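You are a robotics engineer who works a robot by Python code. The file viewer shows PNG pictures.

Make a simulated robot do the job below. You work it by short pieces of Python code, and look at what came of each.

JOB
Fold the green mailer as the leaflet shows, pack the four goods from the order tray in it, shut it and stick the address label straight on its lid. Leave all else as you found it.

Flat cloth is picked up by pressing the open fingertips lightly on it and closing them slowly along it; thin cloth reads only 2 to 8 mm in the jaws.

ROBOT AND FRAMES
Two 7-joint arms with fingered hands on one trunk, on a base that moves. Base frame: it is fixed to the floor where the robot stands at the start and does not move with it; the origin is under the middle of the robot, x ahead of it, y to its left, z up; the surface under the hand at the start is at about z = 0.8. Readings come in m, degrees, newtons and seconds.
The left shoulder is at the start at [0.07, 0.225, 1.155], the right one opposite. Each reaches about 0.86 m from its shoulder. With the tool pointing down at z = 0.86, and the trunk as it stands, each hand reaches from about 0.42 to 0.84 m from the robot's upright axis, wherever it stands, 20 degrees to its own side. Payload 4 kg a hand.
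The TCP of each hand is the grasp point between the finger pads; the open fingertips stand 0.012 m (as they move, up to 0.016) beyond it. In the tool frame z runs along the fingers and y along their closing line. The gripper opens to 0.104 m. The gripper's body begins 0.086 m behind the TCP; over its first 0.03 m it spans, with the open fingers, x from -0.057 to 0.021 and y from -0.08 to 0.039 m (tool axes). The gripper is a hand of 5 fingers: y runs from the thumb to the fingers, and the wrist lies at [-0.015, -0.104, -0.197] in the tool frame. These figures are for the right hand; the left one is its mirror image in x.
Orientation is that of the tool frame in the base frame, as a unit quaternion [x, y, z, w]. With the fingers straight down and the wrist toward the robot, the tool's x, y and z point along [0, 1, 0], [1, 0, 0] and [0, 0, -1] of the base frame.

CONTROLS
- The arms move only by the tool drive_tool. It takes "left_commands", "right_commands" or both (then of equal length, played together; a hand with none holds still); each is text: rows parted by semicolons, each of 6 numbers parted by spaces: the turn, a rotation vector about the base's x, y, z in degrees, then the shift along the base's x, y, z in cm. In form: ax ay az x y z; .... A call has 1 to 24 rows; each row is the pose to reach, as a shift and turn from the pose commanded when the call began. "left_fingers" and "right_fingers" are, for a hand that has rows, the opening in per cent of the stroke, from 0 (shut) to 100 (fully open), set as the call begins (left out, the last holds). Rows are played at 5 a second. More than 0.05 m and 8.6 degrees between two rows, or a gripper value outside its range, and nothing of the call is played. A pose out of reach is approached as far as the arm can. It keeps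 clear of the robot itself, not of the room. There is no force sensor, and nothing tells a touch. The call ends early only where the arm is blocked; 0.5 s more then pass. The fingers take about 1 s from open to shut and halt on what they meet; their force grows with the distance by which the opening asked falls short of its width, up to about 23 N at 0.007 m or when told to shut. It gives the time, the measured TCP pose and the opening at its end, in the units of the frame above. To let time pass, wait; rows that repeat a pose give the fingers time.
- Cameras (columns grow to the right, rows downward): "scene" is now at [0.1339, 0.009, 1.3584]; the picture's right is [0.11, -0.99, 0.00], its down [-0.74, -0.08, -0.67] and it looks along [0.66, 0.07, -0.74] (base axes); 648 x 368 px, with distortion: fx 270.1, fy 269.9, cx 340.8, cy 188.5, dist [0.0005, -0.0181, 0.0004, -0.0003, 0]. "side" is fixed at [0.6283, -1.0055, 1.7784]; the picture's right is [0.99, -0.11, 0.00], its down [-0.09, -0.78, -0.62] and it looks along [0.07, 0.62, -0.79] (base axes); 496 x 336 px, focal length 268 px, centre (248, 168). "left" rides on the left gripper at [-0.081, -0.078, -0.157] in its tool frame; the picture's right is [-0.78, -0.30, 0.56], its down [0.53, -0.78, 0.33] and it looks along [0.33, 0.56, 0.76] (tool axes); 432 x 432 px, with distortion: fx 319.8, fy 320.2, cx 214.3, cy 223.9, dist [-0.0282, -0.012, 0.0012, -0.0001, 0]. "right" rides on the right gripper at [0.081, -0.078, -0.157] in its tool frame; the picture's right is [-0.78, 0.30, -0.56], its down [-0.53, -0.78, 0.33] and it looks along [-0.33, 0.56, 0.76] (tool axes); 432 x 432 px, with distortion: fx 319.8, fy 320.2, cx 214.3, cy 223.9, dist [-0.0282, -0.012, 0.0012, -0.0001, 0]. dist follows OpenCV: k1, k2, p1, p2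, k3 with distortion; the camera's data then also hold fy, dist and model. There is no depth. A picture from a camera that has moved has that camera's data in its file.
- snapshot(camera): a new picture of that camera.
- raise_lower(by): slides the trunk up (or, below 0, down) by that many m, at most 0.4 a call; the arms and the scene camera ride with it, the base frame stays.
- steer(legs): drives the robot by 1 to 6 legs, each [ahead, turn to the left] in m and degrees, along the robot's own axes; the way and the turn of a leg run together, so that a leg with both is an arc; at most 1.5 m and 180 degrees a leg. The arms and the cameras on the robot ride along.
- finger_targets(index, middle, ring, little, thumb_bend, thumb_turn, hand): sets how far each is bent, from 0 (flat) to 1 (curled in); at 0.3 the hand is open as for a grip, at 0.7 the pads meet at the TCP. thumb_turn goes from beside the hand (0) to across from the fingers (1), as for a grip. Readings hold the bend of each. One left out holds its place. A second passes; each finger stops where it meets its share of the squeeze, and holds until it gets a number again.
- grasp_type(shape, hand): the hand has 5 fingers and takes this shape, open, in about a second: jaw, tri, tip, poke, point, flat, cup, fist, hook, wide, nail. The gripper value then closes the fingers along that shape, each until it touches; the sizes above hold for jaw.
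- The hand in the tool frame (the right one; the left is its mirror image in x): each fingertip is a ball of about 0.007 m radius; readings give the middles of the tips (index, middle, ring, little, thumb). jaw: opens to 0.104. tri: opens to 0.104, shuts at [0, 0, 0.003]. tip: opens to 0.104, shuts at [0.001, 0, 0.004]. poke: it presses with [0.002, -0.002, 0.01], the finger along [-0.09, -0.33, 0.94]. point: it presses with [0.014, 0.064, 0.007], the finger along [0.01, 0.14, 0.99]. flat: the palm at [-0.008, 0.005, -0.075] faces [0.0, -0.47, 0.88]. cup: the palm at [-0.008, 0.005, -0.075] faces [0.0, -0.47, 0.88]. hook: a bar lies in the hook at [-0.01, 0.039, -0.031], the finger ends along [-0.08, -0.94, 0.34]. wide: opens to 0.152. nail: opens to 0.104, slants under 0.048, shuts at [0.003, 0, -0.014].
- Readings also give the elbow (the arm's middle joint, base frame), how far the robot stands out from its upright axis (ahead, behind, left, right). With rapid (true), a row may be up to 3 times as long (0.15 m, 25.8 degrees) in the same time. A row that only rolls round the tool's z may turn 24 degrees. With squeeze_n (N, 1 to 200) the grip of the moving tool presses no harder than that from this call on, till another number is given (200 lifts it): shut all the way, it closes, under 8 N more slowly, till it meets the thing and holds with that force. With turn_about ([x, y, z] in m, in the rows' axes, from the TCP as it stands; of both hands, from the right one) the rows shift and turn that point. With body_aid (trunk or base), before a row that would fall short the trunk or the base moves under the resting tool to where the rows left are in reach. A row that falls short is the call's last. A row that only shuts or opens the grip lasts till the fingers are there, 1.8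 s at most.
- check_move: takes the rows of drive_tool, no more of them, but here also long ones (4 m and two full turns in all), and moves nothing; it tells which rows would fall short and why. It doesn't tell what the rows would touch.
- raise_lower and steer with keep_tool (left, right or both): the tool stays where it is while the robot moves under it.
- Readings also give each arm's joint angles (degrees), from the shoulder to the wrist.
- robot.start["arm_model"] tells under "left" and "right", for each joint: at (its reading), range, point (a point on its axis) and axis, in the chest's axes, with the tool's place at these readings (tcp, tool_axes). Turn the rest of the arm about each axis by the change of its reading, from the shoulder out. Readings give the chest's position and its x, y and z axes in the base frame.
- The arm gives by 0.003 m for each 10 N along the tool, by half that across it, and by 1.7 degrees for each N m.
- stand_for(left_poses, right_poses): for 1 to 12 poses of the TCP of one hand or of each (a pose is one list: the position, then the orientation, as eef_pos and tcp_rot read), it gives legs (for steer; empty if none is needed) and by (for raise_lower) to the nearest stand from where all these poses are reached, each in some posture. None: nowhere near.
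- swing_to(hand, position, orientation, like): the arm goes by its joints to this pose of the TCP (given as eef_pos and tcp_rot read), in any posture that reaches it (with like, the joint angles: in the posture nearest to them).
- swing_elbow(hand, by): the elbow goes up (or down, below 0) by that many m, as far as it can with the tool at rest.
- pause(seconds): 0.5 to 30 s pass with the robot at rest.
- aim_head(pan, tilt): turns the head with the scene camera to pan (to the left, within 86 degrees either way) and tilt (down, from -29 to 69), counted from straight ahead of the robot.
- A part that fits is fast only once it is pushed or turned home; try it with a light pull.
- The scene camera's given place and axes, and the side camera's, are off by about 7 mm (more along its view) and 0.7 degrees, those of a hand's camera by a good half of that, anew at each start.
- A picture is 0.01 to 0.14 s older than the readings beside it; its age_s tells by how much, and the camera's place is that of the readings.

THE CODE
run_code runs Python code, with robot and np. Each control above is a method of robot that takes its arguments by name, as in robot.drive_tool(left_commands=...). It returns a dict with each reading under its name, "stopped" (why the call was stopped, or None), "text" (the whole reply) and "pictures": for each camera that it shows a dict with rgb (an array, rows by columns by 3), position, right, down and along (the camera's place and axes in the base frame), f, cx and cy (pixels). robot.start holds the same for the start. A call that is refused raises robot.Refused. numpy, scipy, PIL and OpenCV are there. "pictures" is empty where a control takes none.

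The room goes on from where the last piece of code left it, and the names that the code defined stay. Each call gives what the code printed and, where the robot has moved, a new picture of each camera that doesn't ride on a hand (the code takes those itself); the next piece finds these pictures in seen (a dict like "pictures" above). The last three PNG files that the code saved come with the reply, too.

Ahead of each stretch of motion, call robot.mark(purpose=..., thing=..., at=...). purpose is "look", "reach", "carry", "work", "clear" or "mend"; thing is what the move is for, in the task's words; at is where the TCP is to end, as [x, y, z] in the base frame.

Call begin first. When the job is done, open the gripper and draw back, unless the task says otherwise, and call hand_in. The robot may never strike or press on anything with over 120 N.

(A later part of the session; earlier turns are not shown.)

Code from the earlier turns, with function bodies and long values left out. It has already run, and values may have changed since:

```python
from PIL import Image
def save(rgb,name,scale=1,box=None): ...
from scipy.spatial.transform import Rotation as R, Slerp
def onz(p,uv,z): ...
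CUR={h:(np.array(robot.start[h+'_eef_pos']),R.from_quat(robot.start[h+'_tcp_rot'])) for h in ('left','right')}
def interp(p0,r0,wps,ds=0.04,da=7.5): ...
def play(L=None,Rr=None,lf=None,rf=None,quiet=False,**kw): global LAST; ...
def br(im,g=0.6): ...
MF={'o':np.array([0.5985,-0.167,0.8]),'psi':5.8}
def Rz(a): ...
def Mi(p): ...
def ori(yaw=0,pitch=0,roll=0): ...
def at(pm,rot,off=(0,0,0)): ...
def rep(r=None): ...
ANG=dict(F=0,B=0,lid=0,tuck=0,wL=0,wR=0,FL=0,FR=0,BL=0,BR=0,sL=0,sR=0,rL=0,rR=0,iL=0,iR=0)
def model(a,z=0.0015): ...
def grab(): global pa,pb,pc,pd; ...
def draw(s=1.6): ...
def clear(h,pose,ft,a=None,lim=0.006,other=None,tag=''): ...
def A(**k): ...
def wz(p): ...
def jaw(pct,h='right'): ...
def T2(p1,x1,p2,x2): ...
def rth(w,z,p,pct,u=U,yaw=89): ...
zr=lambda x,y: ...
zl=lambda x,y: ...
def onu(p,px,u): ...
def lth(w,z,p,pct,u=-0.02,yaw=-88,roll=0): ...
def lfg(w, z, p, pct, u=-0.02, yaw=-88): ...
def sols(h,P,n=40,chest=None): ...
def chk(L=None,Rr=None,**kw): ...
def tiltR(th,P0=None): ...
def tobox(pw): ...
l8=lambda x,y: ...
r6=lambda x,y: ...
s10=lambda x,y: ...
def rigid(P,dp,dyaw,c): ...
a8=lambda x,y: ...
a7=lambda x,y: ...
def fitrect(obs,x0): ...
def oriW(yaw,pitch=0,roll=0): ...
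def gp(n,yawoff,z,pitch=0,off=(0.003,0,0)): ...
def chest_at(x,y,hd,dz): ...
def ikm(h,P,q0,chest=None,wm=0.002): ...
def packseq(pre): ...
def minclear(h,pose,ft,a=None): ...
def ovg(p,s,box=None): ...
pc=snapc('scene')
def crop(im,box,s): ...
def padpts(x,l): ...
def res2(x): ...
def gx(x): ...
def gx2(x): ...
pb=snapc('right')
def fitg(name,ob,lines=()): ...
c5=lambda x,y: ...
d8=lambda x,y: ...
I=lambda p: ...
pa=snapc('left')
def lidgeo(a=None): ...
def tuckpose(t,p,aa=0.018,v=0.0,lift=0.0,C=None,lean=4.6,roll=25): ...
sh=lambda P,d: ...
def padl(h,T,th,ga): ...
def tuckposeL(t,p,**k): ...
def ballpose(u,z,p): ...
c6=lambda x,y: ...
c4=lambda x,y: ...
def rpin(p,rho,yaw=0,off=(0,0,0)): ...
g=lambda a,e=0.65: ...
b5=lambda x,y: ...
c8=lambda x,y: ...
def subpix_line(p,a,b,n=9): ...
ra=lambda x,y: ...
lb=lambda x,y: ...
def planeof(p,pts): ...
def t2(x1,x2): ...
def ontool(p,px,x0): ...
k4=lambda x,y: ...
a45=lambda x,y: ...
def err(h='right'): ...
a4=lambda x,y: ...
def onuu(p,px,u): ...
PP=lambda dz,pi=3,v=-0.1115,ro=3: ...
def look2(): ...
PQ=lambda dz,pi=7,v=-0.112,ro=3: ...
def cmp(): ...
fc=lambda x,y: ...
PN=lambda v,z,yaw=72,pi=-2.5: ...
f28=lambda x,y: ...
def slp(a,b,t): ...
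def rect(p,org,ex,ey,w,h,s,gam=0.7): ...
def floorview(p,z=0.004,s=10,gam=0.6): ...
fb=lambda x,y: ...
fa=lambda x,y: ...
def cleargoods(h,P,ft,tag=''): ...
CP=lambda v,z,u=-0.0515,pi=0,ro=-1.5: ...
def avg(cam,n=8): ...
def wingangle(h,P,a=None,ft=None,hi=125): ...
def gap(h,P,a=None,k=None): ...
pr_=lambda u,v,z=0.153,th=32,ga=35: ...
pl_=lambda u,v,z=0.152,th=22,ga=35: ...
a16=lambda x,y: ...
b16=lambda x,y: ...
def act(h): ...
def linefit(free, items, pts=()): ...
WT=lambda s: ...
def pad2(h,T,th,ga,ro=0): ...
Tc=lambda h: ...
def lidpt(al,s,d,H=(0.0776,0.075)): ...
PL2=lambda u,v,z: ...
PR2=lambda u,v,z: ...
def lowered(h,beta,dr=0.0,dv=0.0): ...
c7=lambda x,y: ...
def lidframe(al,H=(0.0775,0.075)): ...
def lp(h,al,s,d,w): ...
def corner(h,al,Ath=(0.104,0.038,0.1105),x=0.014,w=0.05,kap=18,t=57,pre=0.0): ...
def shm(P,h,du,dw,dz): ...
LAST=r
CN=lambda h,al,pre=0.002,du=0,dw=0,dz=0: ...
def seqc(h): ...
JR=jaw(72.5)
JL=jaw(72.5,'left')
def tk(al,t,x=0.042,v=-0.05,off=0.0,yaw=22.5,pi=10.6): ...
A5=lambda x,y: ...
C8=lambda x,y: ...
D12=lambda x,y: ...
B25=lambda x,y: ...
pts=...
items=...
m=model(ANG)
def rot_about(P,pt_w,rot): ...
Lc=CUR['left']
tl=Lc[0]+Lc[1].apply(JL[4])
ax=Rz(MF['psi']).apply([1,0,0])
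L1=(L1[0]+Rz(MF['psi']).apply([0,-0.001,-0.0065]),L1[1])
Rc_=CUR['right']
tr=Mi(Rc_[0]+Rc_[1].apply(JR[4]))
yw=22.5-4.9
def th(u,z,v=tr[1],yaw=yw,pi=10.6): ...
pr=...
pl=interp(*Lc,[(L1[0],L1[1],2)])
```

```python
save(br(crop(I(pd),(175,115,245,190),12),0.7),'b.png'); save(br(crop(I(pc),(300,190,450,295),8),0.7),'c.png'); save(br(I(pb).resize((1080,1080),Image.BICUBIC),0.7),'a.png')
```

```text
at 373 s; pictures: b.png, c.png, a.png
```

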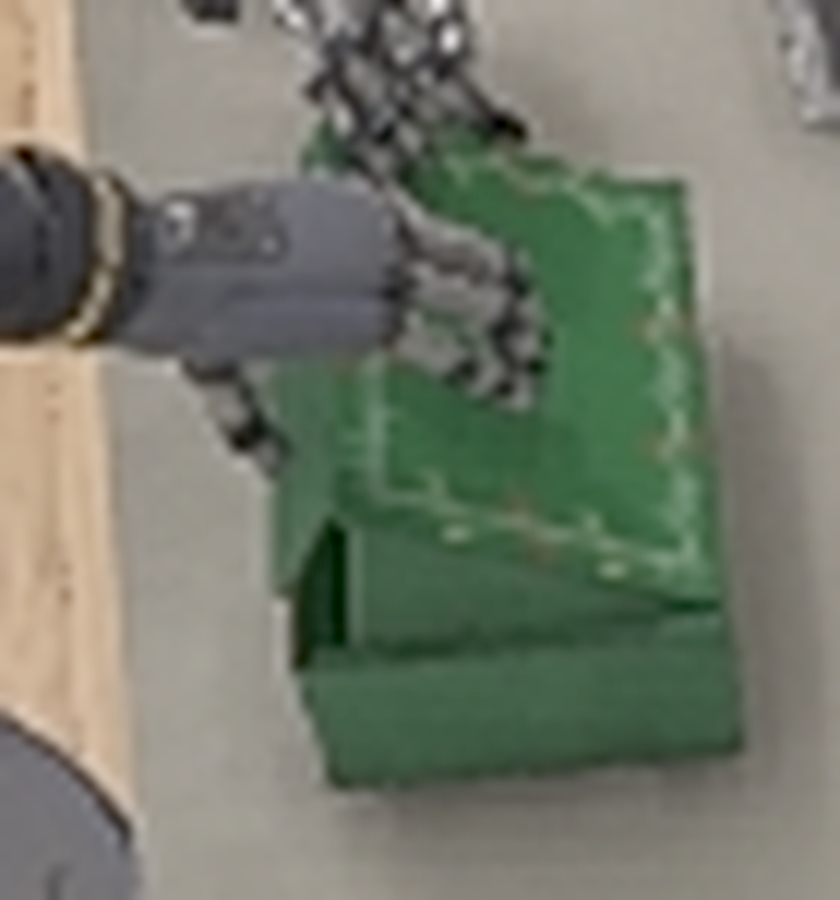

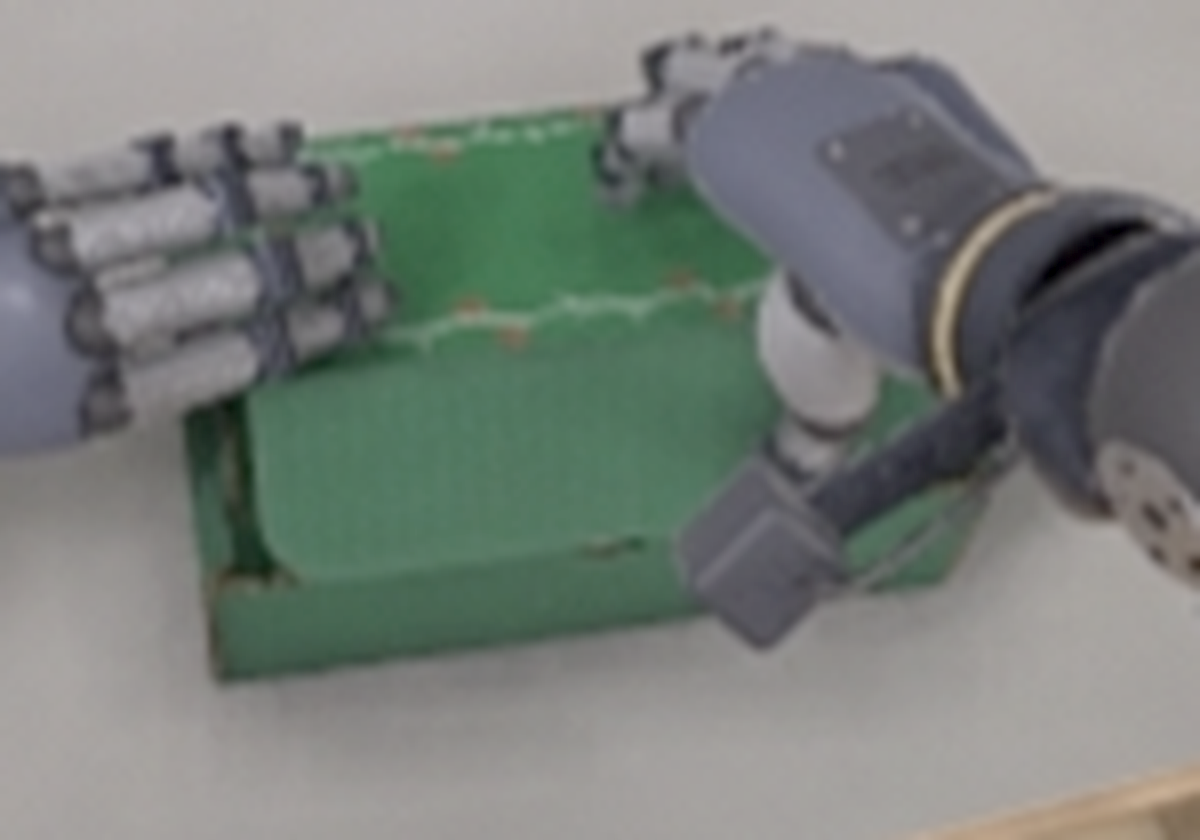

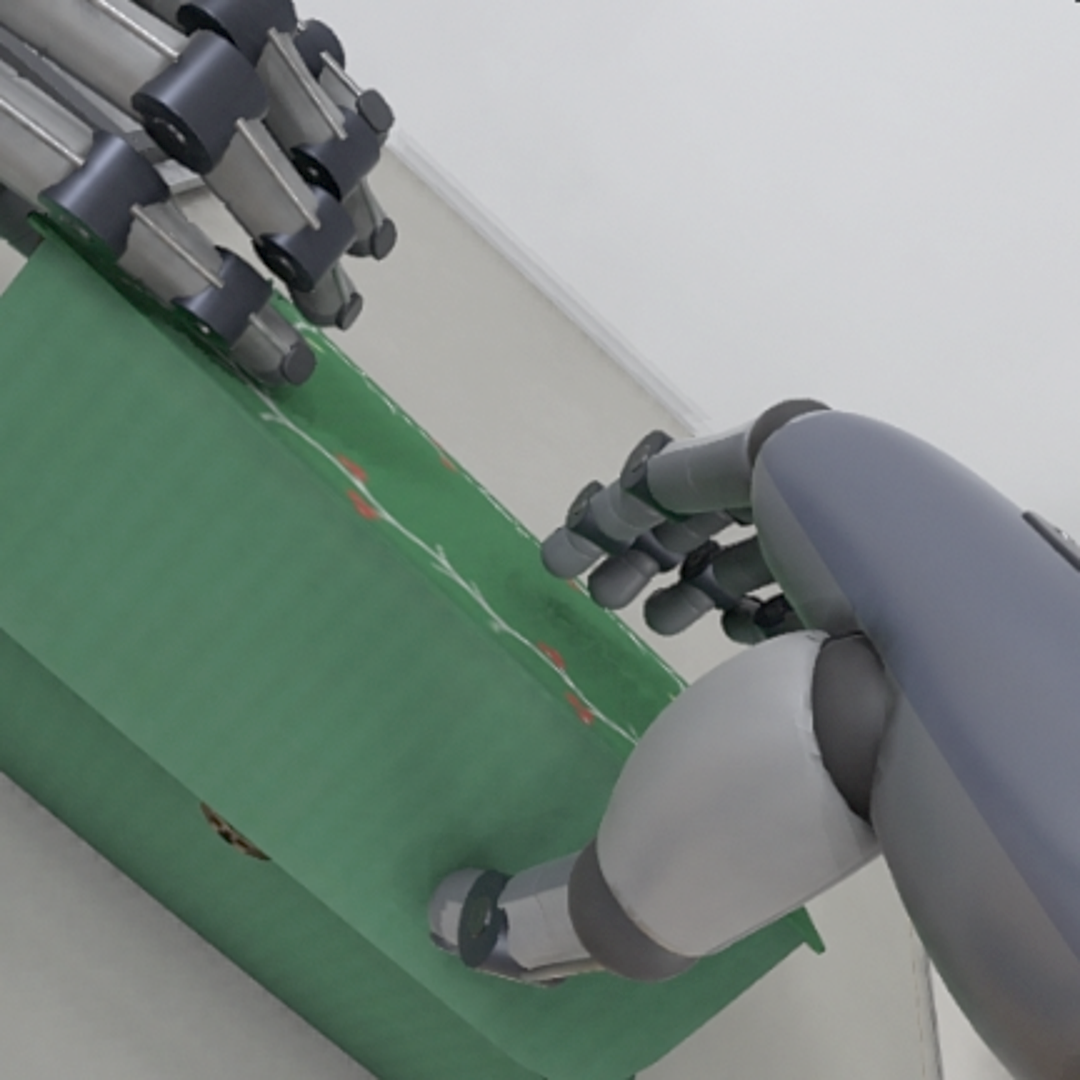

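```python
pts=[(pa,'F',(-.15,-.1155,0),A5(1008,522)),(pa,'F',(-.15,.1165,0),A5(897,765)),(pa,'sL',(-.078,.192,0),A5(858,803)),
(pa,'tuck',(.301,.102,.003),A5(185,715)),(pa,'tuck',(.2995,-.104,0),A5(640,532)),(pa,'tuck',(.3665,-.083,0),A5(960,490)),
(pc,'F',(-.077,.1185,0),C8(222,682)),(pc,'F',(-.077,-.1185,0),C8(943,582)),
(pd,'sR',(-.078,-.1185,0),D12(333,785)),(pd,'sR',(.078,-.1185,0),D12(742,750)),
(pb,'lid',(.2995,.108,0),B25(28,215)),(pb,'lid',(.2995,-.108,0),B25(824,952))]
items=[(pa,'tuck',(.3665,-.08),(.3665,.08),[A5(945,515),A5(885,585)]),(pa,'tuck',(.3,.102),(.345,.102),[A5(400,682),A5(650,650)])]
linefit(['u','v','psi','lid','tuck'],items,pts)
m=model(ANG); print(np.round(m['tuck'][[0,3]],4),np.round(m['F'][1],4)); rep(); print(MF); draw()
print(LAST['text'][-1500:])
```

```text
{'u': 6.5, 'v': -0.8, 'psi': 2.3, 'lid': 63.2, 'tuck': 90.6} [ 0.2 -0.  -0.  -0.9 -0.7 -1.3 -1.8 -1.4  1.4 -2.   0.8  1.   1.  -1.9  1.6 -1.7 -0.4  1.7  0.5  1.5 -0.8  0.5 -0.4  0.3  3.3 -0.2 -3.1 -3.5]
[[-0.056  -0.102   0.1421]
 [-0.0856 -0.08    0.082 ]] [-0.0788 -0.1155  0.0745]
left tips M [[-32.5, 65.2, 141.7], [-19.5, 67.2, 151.4], [11.5, 119.5, 85.3]] tool [[-5.6, 44.3, 3.5], [10.7, 44.6, 4.0], [4.5, -44.9, -0.5]] [0.41, 0.41, 0.41, 0.41, 0.37, 1.0]
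right tips M [[3.1, -15.1, 131.5], [8.2, -31.5, 132.4], [-79.8, -44.1, 107.9]] tool [[5.9, 44.9, 4.2], [-11.2, 45.7, 3.5], [0.0, -45.8, 3.2]] [0.41, 0.41, 0.41, 0.41, 0.42, 0.99]
{'o': array([ 0.5718, -0.1601,  0.8   ]), 'psi': np.float64(0.03544070931166532)}
clock: 373.1
left_eef_pos: [0.5609, -0.0666, 0.9146]
left_tcp_rot: [0.825, -0.081, 0.312, 0.465]
left_width: 0.076
left_shape: jaw
left_bend: [0.41, 0.41, 0.41, 0.41, 0.37, 1.0]
left_fingertips: [[-0.0056, 0.0443, 0.0035], [0.0107, 0.0446, 0.004], [0.0278, 0.0448, -0.0004], [0.0433, 0.0458, -0.0144], [0.0045, -0.0449, -0.0005]]
left_joint angles: [10.8, 37.3, -36.5, 93.2, -31.5, 42.7, 31.2]
left_elbow: [0.3119, 0.3584, 0.9857]
right_eef_pos: [0.5337, -0.1927, 0.9234]
right_tcp_rot: [0.6, 0.788, 0.109, 0.083]
right_width: 0.0745
right_shape: jaw
right_bend: [0.41, 0.41, 0.41, 0.41, 0.42, 0.99]
right_fingertips: [[0.0059, 0.0449, 0.0042], [-0.0112, 0.0457, 0.0035], [-0.0277, 0.0459, 0.0005], [-0.0433, 0.0472, -0.0144], [0.0, -0.0458, 0.0032]]
right_joint angles: [11.3, 19.8, -28.5, 122.1, 17.4, -68.3, 10.0]
right_elbow: [0.1366, -0.3628, 0.9431]
left joints allow a turn about the tool's z of: [170.0, -110.0]
right joints allow a turn about the tool's z of: [50.0, -230.0]
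trunk travel left (down, up): [-0.743, 0.197]
robot x, y, heading: [0.0745, -0.0118, -14.2]
stands out: [0.557, 0.27, 0.496, 0.4]
chest position: [0.0739, -0.0091, 1.25]
chest axes: [[0.9693, -0.246, 0.0016], [0.246, 0.9693, 0.0004], [-0.0017, 0.0, 1.0]]
head pan, tilt: [6.0, 48.1]
at 373 s; pictures: a.png, b.png
```

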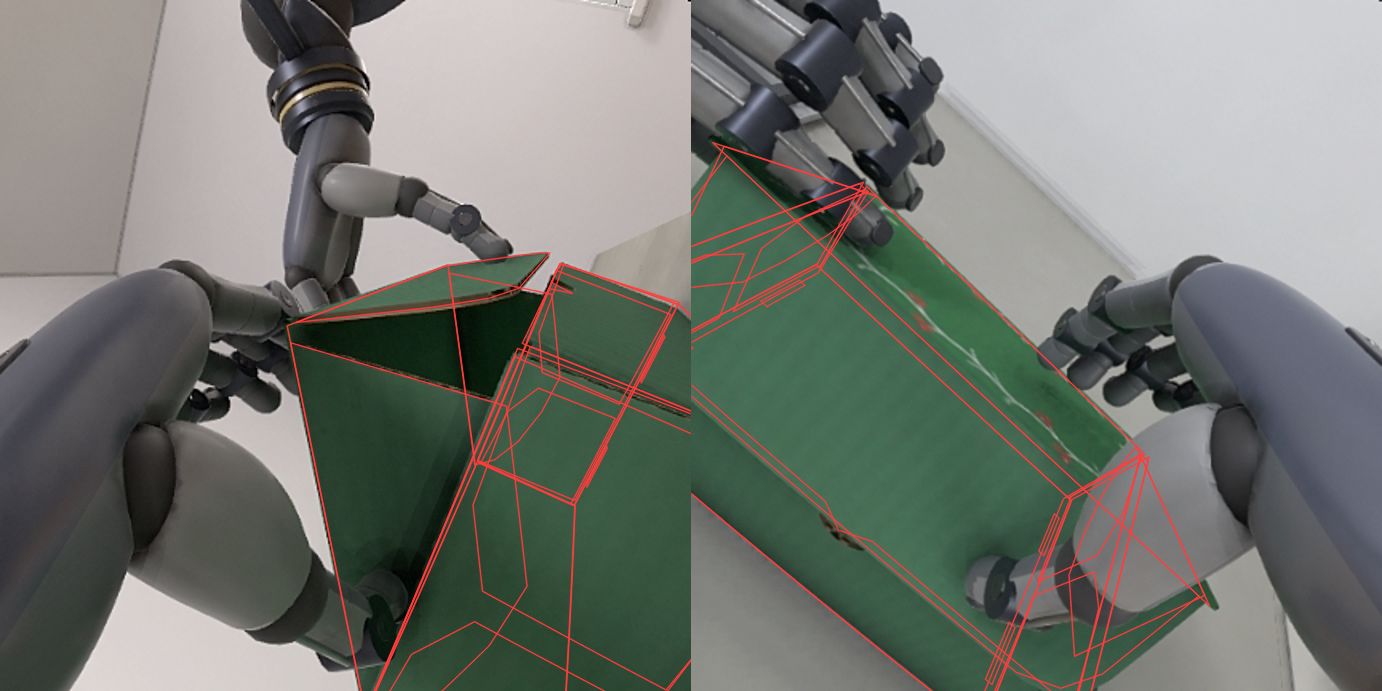

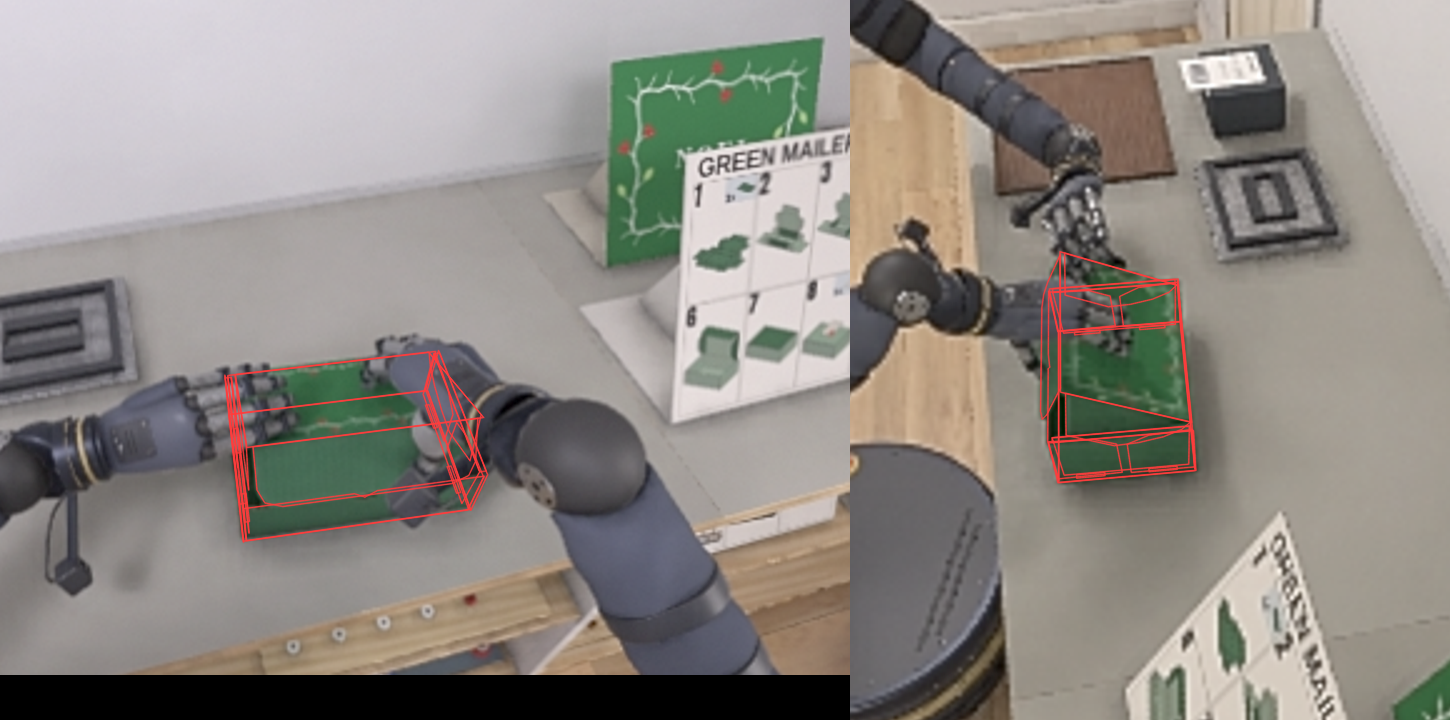

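```python
def tk2(al,t,x,v,yaw,pi,o=0.0055): return tk(al,t,x=x,v=v,off=o-0.0095,yaw=yaw,pi=pi)
oth=(act('left'),np.array(LAST['left_fingertips']))
for v,yaw,pi in [(0.02,8,21),(0.025,4,21),(0.03,0,21),(0.015,10,21),(0.025,4,14)]:
    P_=tk2(26.8,103,0.056,v,yaw,pi); o,es,ed=lidframe(26.8)
    print(v,yaw,pi,[ (round((Mi(P_[0]+P_[1].apply(JR[i]))-o)@es,3),round((Mi(P_[0]+P_[1].apply(JR[i]))-o)@ed,4),round(Mi(P_[0]+P_[1].apply(JR[i]))[1],3)) for i in range(3)], chk(None,[P_])['text'][:22])
    clear('right',P_,JR,A(tuck=103),lim=0.01,other=oth)
```

```text
every row is in reach
0.02 8 21 [(np.float64(0.083), np.float64(-0.0087), np.float64(0.038)), (np.float64(0.08), np.float64(-0.0098), np.float64(0.021)), (np.float64(0.08), np.float64(-0.0143), np.float64(0.004))] every row is in reach

 F/thT 6; lid/idx 8; lid/idxT 0; lid/midT 2; lid/ringT 6; tuck/th 3; tuck/thT -4; HANDS idx/midT 18
every row is in reach
0.025 4 21 [(np.float64(0.082), np.float64(-0.0091), np.float64(0.037)), (np.float64(0.08), np.float64(-0.0097), np.float64(0.02)), (np.float64(0.081), np.float64(-0.0137), np.float64(0.003))] every row is in reach

 F/thT 6; lid/idx 8; lid/idxT 1; lid/midT 1; lid/ringT 5; tuck/th 3; tuck/thT -4; HANDS idx/ringT 19
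every row is in reach
0.03 0 21 [(np.float64(0.081), np.float64(-0.0094), np.float64(0.036)), (np.float64(0.08), np.float64(-0.0095), np.float64(0.019)), (np.float64(0.083), np.float64(-0.0129), np.float64(0.002))] every row is in reach

 F/thT 6; lid/idx 8; lid/idxT 1; lid/midT 1; lid/ringT 5; tuck/th 3; tuck/thT -4; HANDS idx/ringT 18
every row is in reach
0.015 10 21 [(np.float64(0.083), np.float64(-0.0084), np.float64(0.035)), (np.float64(0.08), np.float64(-0.0098), np.float64(0.019)), (np.float64(0.079), np.float64(-0.0145), np.float64(0.002))] every row is in reach

 F/thT 6; lid/idx 7; lid/idxT 0; lid/midT 2; lid/ringT 6; tuck/th 3; tuck/thT -4; HANDS idx/midT 20
every row is in reach
0.025 4 14 [(np.float64(0.074), np.float64(-0.0013), np.float64(0.037)), (np.float64(0.072), np.float64(-0.0017), np.float64(0.02)), (np.float64(0.073), np.float64(-0.0059), np.float64(0.003))] every row is in reach

 F/thT 6; lid/idx 1; lid/idxT -7; lid/mid 3; lid/midT -7; lid/ring 6; lid/ringT -2; tuck/th 1; tuck/thT -4; HANDS idx/ringT 18
at 373 s; pictures: scene, side
```

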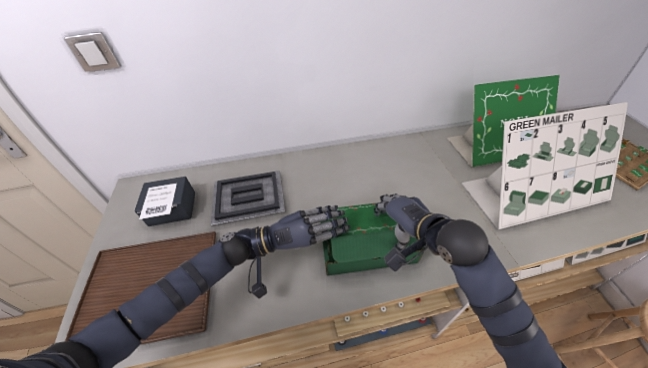

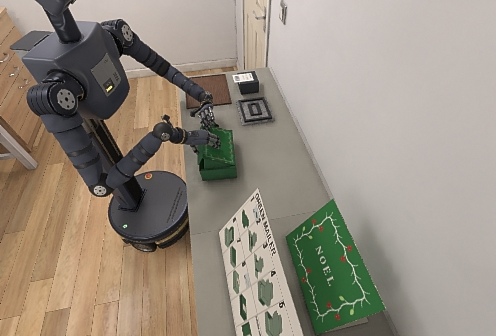

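```python
from scipy.optimize import brentq
def tk3(al,t,x,v,yaw,gap=0.013,o=0.0055,alf=None):
    oo,es,ed=lidframe(al if alf is None else alf)
    f=lambda pi:max((Mi((lambda P_:P_[0]+P_[1].apply(JR[i]))(tk2(al,t,x,v,yaw,pi,o)))-oo)@ed for i in range(2))+gap
    pi=brentq(f,-20,50); return tk2(al,t,x,v,yaw,pi,o),pi
spec=[(88,0.044,-0.03,12),(86,0.049,-0.01,8),(86,0.054,0.01,4),(86,0.059,0.03,0),(92,0.058,0.031,0),(98,0.0565,0.031,0),(104,0.055,0.031,0)]
pr=[]
for t,x,v,yw in spec:
    P_,pi=tk3(26.8,t,x,v,yw); pr.append(P_); print(t,round(pi,1),np.round(Mi(P_[0]+P_[1].apply(JR[4])),4),end=' '); clear('right',P_,JR,A(tuck=t),lim=0.003,other=oth)
pr=interp(*CUR['right'],pr); print(len(pr),chk(None,pr)['text'][:22])
robot.mark(purpose='mend',thing='tuck flap of the mailer lid',at=[float(x) for x in pr[-1][0]])
r=play(None,pr,quiet=True); rep(); err('left'); err('right'); ANG['tuck']=103; grab(); draw(); save(br(crop(I(pa),(150,60,400,290),5),0.7),'c.png')
```

```text
88 14.7 [-0.0815 -0.03    0.1063]  tuck/thT -4
86 18.3 [-0.0853 -0.01    0.1029]  tuck/thT -4
86 22.5 [-0.0879  0.01    0.0986]  tuck/thT -4; HANDS idx/midT 30
86 27.3 [-0.0904  0.03    0.0943]  tuck/thT -4; HANDS idx/midT 15
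92 27.0 [-0.0848  0.031   0.0918]  tuck/thT -4; HANDS idx/midT 14
98 25.4 [-0.0789  0.031   0.0905]  tuck/thT -4; HANDS idx/midT 16
104 23.4 [-0.073   0.031   0.0898]  tuck/th 3; tuck/thT -4; HANDS idx/ringT 18
every row is in reach
7 every row is in reach

left tips M [[-32.8, 65.1, 142.0], [-19.8, 67.1, 151.6], [11.4, 119.4, 85.6]] tool [[-5.6, 44.3, 3.5], [10.7, 44.6, 4.0], [4.5, -44.9, -0.5]] [0.41, 0.41, 0.41, 0.41, 0.36, 1.0]
right tips M [[8.3, 36.6, 124.0], [8.8, 19.5, 124.9], [-77.2, 30.1, 88.6]] tool [[5.9, 44.9, 4.2], [-11.2, 45.7, 3.5], [-0.3, -47.6, 2.7]] [0.41, 0.41, 0.41, 0.41, 0.39, 0.99]
left at [-11.   93.4 114.9] err mm [-0.2  0.2  6.4] deg [ 0.1 -0.6 -0.2]
right at [-34.6  30.5 110. ] err mm [-1.9 -0.5  0.3] deg [ 0.  -0.   0.2]
at 375 s; pictures: scene, side, a.png, b.png, c.png
```

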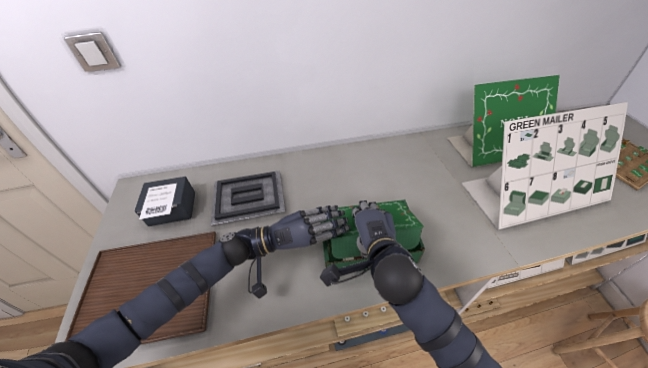

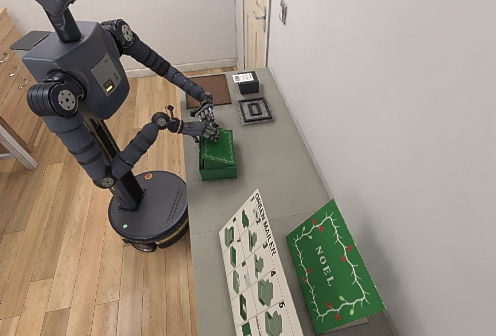

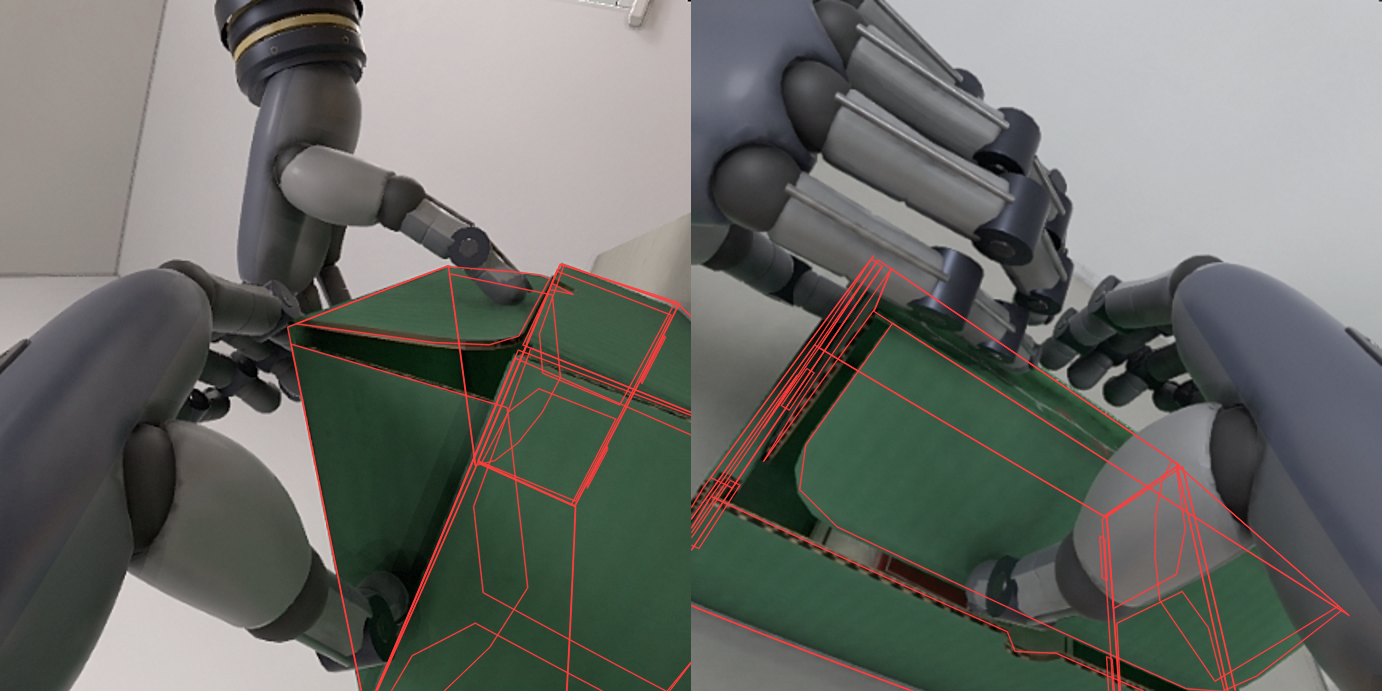

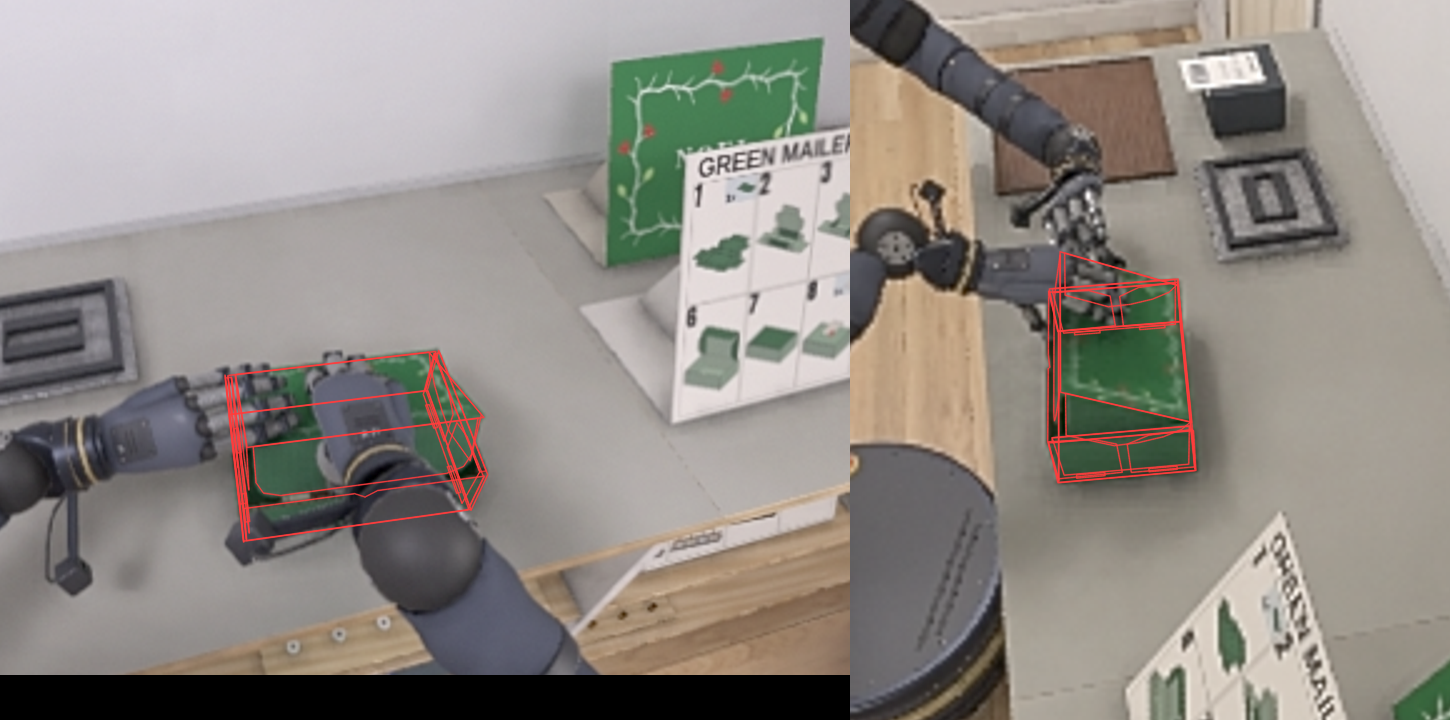

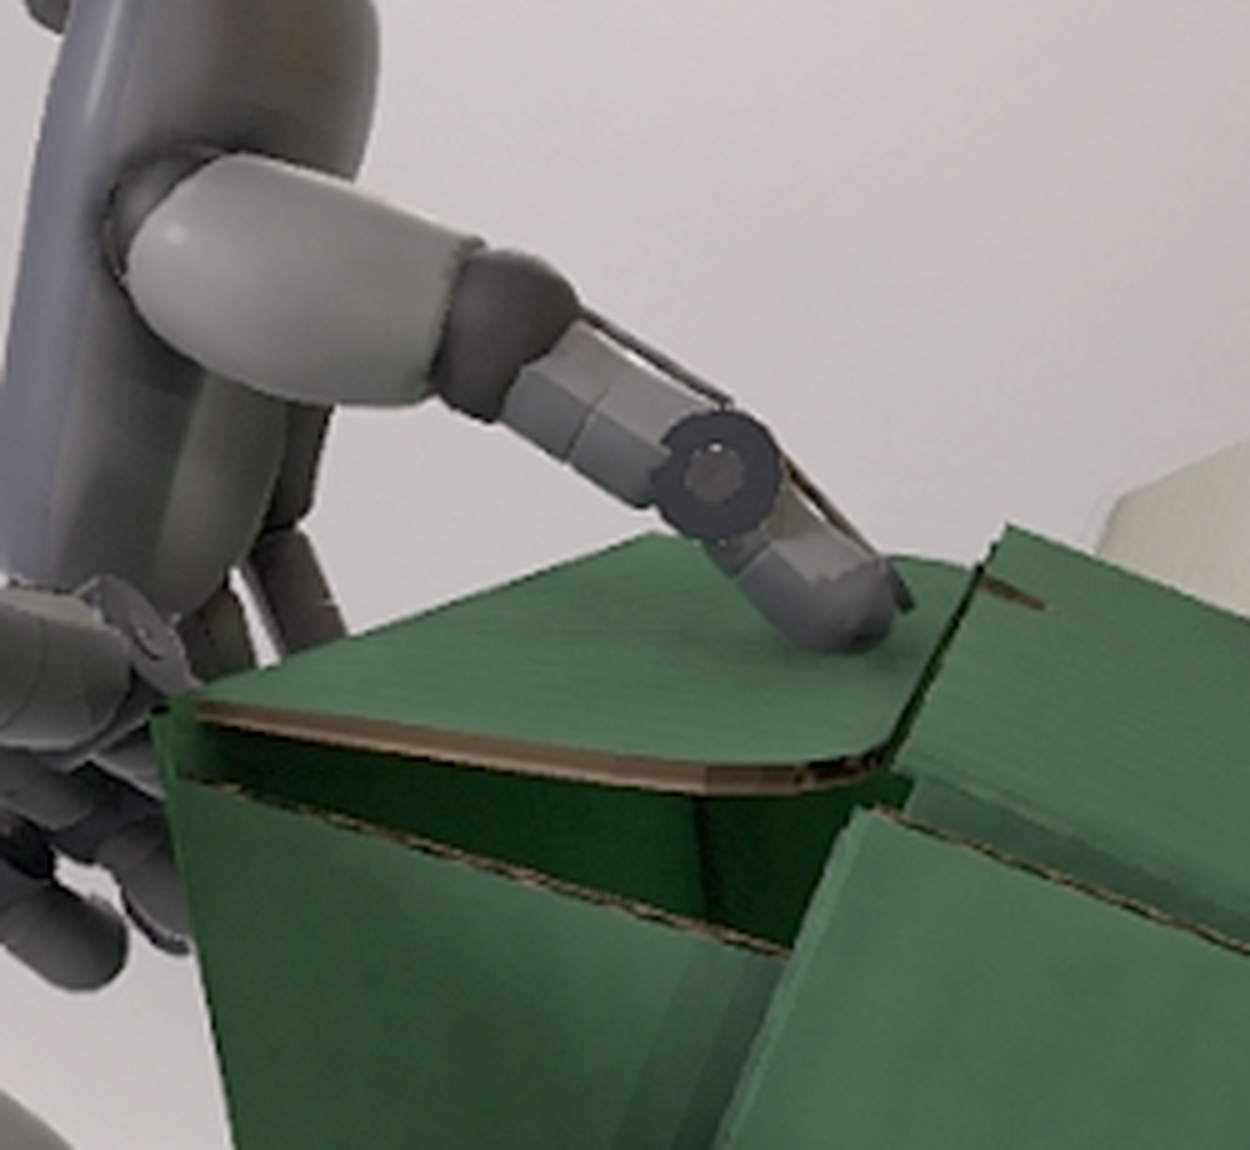

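```python
pbb=avg('right'); save(br(crop(I(pbb),(0,250,330,432),4.5),0.55),'a.png')
for px in [(78,335),(110,345),(125,345),(165,372),(118,358)]:
    print(px,[np.round(Mi(onz(pbb,px,0.8+z)),3) for z in (0.003,0.02,0.036)])
```

```text
(78, 335) [array([-0.032,  0.07 ,  0.003]), array([-0.043,  0.074,  0.02 ]), array([-0.053,  0.077,  0.036])]
(110, 345) [array([-0.029,  0.046,  0.003]), array([-0.04 ,  0.051,  0.02 ]), array([-0.05 ,  0.056,  0.036])]
(125, 345) [array([-0.024,  0.034,  0.003]), array([-0.035,  0.04 ,  0.02 ]), array([-0.045,  0.046,  0.036])]
(165, 372) [array([-0.03 , -0.005,  0.003]), array([-0.041,  0.004,  0.02 ]), array([-0.051,  0.013,  0.036])]
(118, 358) [array([-0.036,  0.037,  0.003]), array([-0.046,  0.042,  0.02 ]), array([-0.055,  0.048,  0.036])]
at 375 s; pictures: a.png
```

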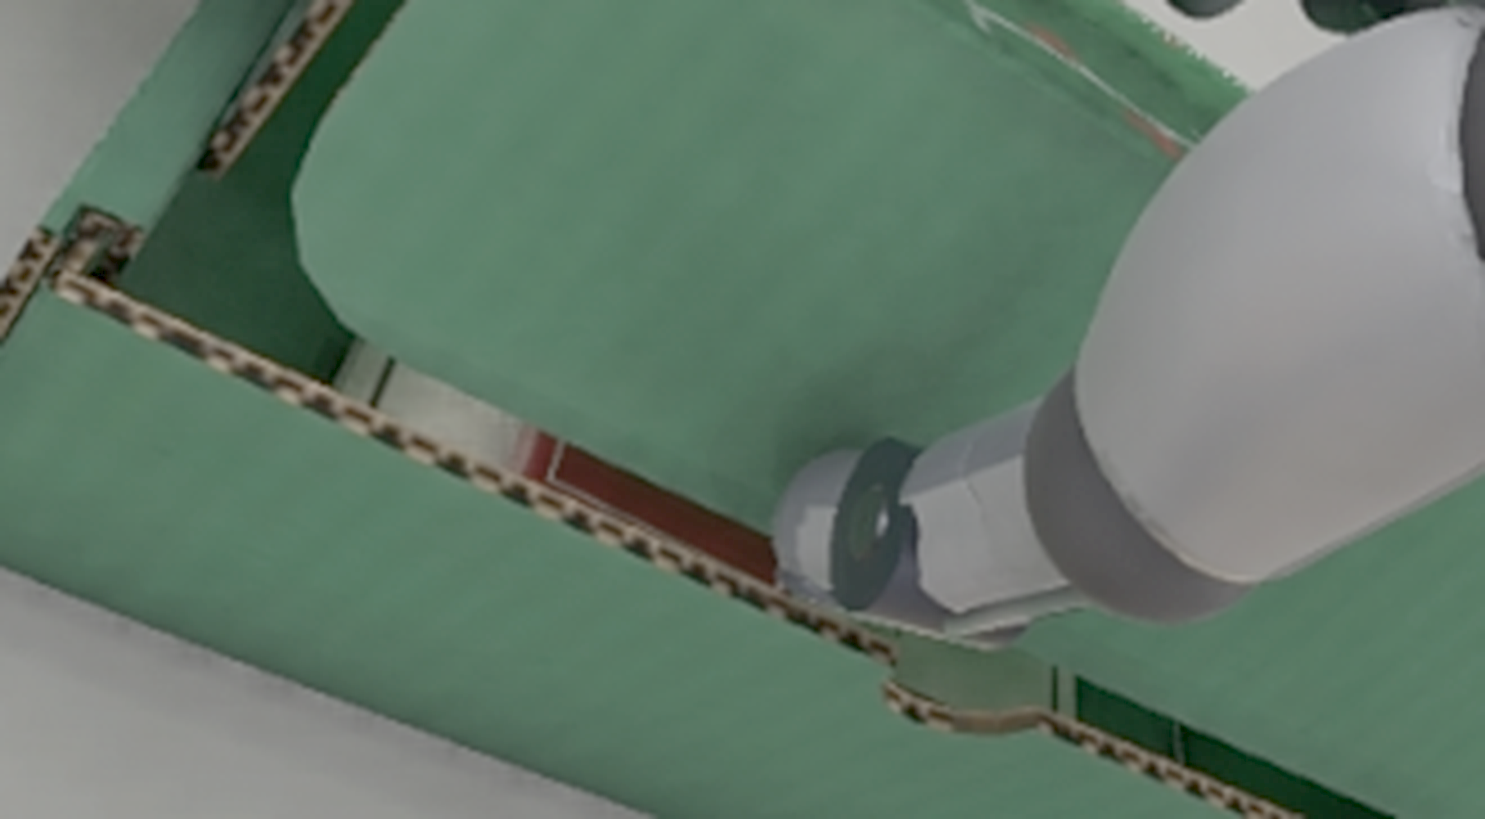

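```python
def onlid(al,s,v=0.037,thz=0.089,press=0.003,yaw=0):
    p=lp('left',al,s,-(0.0085-press),v)
    pi=np.degrees(np.arcsin((p[2]-thz)/0.090))+0.9
    return at(p,ori(yaw,pi),JR[0]),pi
pr=[]
for al,s,tz in [(25,0.0800,0.089),(23,0.0765,0.0885),(21,0.0745,0.088),(18,0.076,0.088),(15,0.079,0.088),(12,0.082,0.088),(9,0.085,0.087)]:
    P_,pi=onlid(al,s,thz=tz); pr.append(P_); print(al,round(pi,1),np.round(Mi(P_[0]+P_[1].apply(JR[4])),4),end=' '); clear('right',P_,JR,A(tuck=95,lid=90-al),lim=0.003,other=oth)
pr=interp(*CUR['right'],pr); print(len(pr),chk(None,pr)['text'][:22])
robot.mark(purpose='work',thing='lid of the mailer',at=[float(x) for x in pr[-1][0]])
r=play(None,pr,quiet=True); rep(); err('left'); err('right'); ANG['tuck']=95; ANG['lid']=81; grab(); draw(); save(br(crop(I(pa),(150,60,400,290),5),0.7),'c.png')
```

```text
25 16.9 [-0.0781  0.031   0.0889]  lid/idxT -3; lid/midT -3; lid/ringT 1; tuck/th 0; tuck/thT -7; HANDS idx/midT 16
23 14.7 [-0.0771  0.031   0.0884]  lid/idxT -3; lid/midT -3; lid/ringT 1; tuck/th -1; tuck/thT -7; HANDS idx/ringT 17
21 13.0 [-0.077   0.031   0.0878]  lid/idxT -3; lid/midT -3; lid/ringT 1; tuck/th -0; tuck/thT -6; HANDS idx/ringT 16
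18 11.0 [-0.0806  0.031   0.0878]  lid/idxT -3; lid/midT -3; lid/ringT 1; tuck/thT -1; HANDS idx/midT 16
15 9.1 [-0.0854  0.031   0.0878]  lid/idxT -3; lid/midT -3; lid/ringT 1; HANDS idx/midT 14
12 6.9 [-0.09    0.031   0.0877]  lid/idxT -3; lid/midT -3; lid/ringT 1; HANDS idx/midT 12
9 5.2 [-0.0943  0.031   0.0867]  lid/idxT -3; lid/midT -3; lid/ringT 1; HANDS idx/midT 11
every row is in reach
7 every row is in reach

left tips M [[-32.6, 65.5, 142.1], [-19.6, 67.5, 151.7], [11.6, 119.8, 85.7]] tool [[-5.6, 44.3, 3.5], [10.7, 44.6, 4.0], [4.5, -44.9, -0.5]] [0.41, 0.41, 0.41, 0.41, 0.36, 1.0]
right tips M [[-3.0, 36.7, 95.9], [-1.4, 19.8, 97.4], [-92.8, 30.4, 87.7]] tool [[6.4, 44.6, 5.3], [-10.5, 46.3, 4.0], [0.1, -45.6, 3.3]] [0.41, 0.4, 0.41, 0.41, 0.42, 0.99]
left at [-10.8  93.8 115. ] err mm [-0.   0.6  6.5] deg [ 0.1 -0.6 -0.2]
right at [-47.9  30.3  96.1] err mm [ 1.8 -0.7  3.1] deg [-0.  -1.3 -0. ]
at 377 s; pictures: scene, side, a.png, b.png, c.png
```

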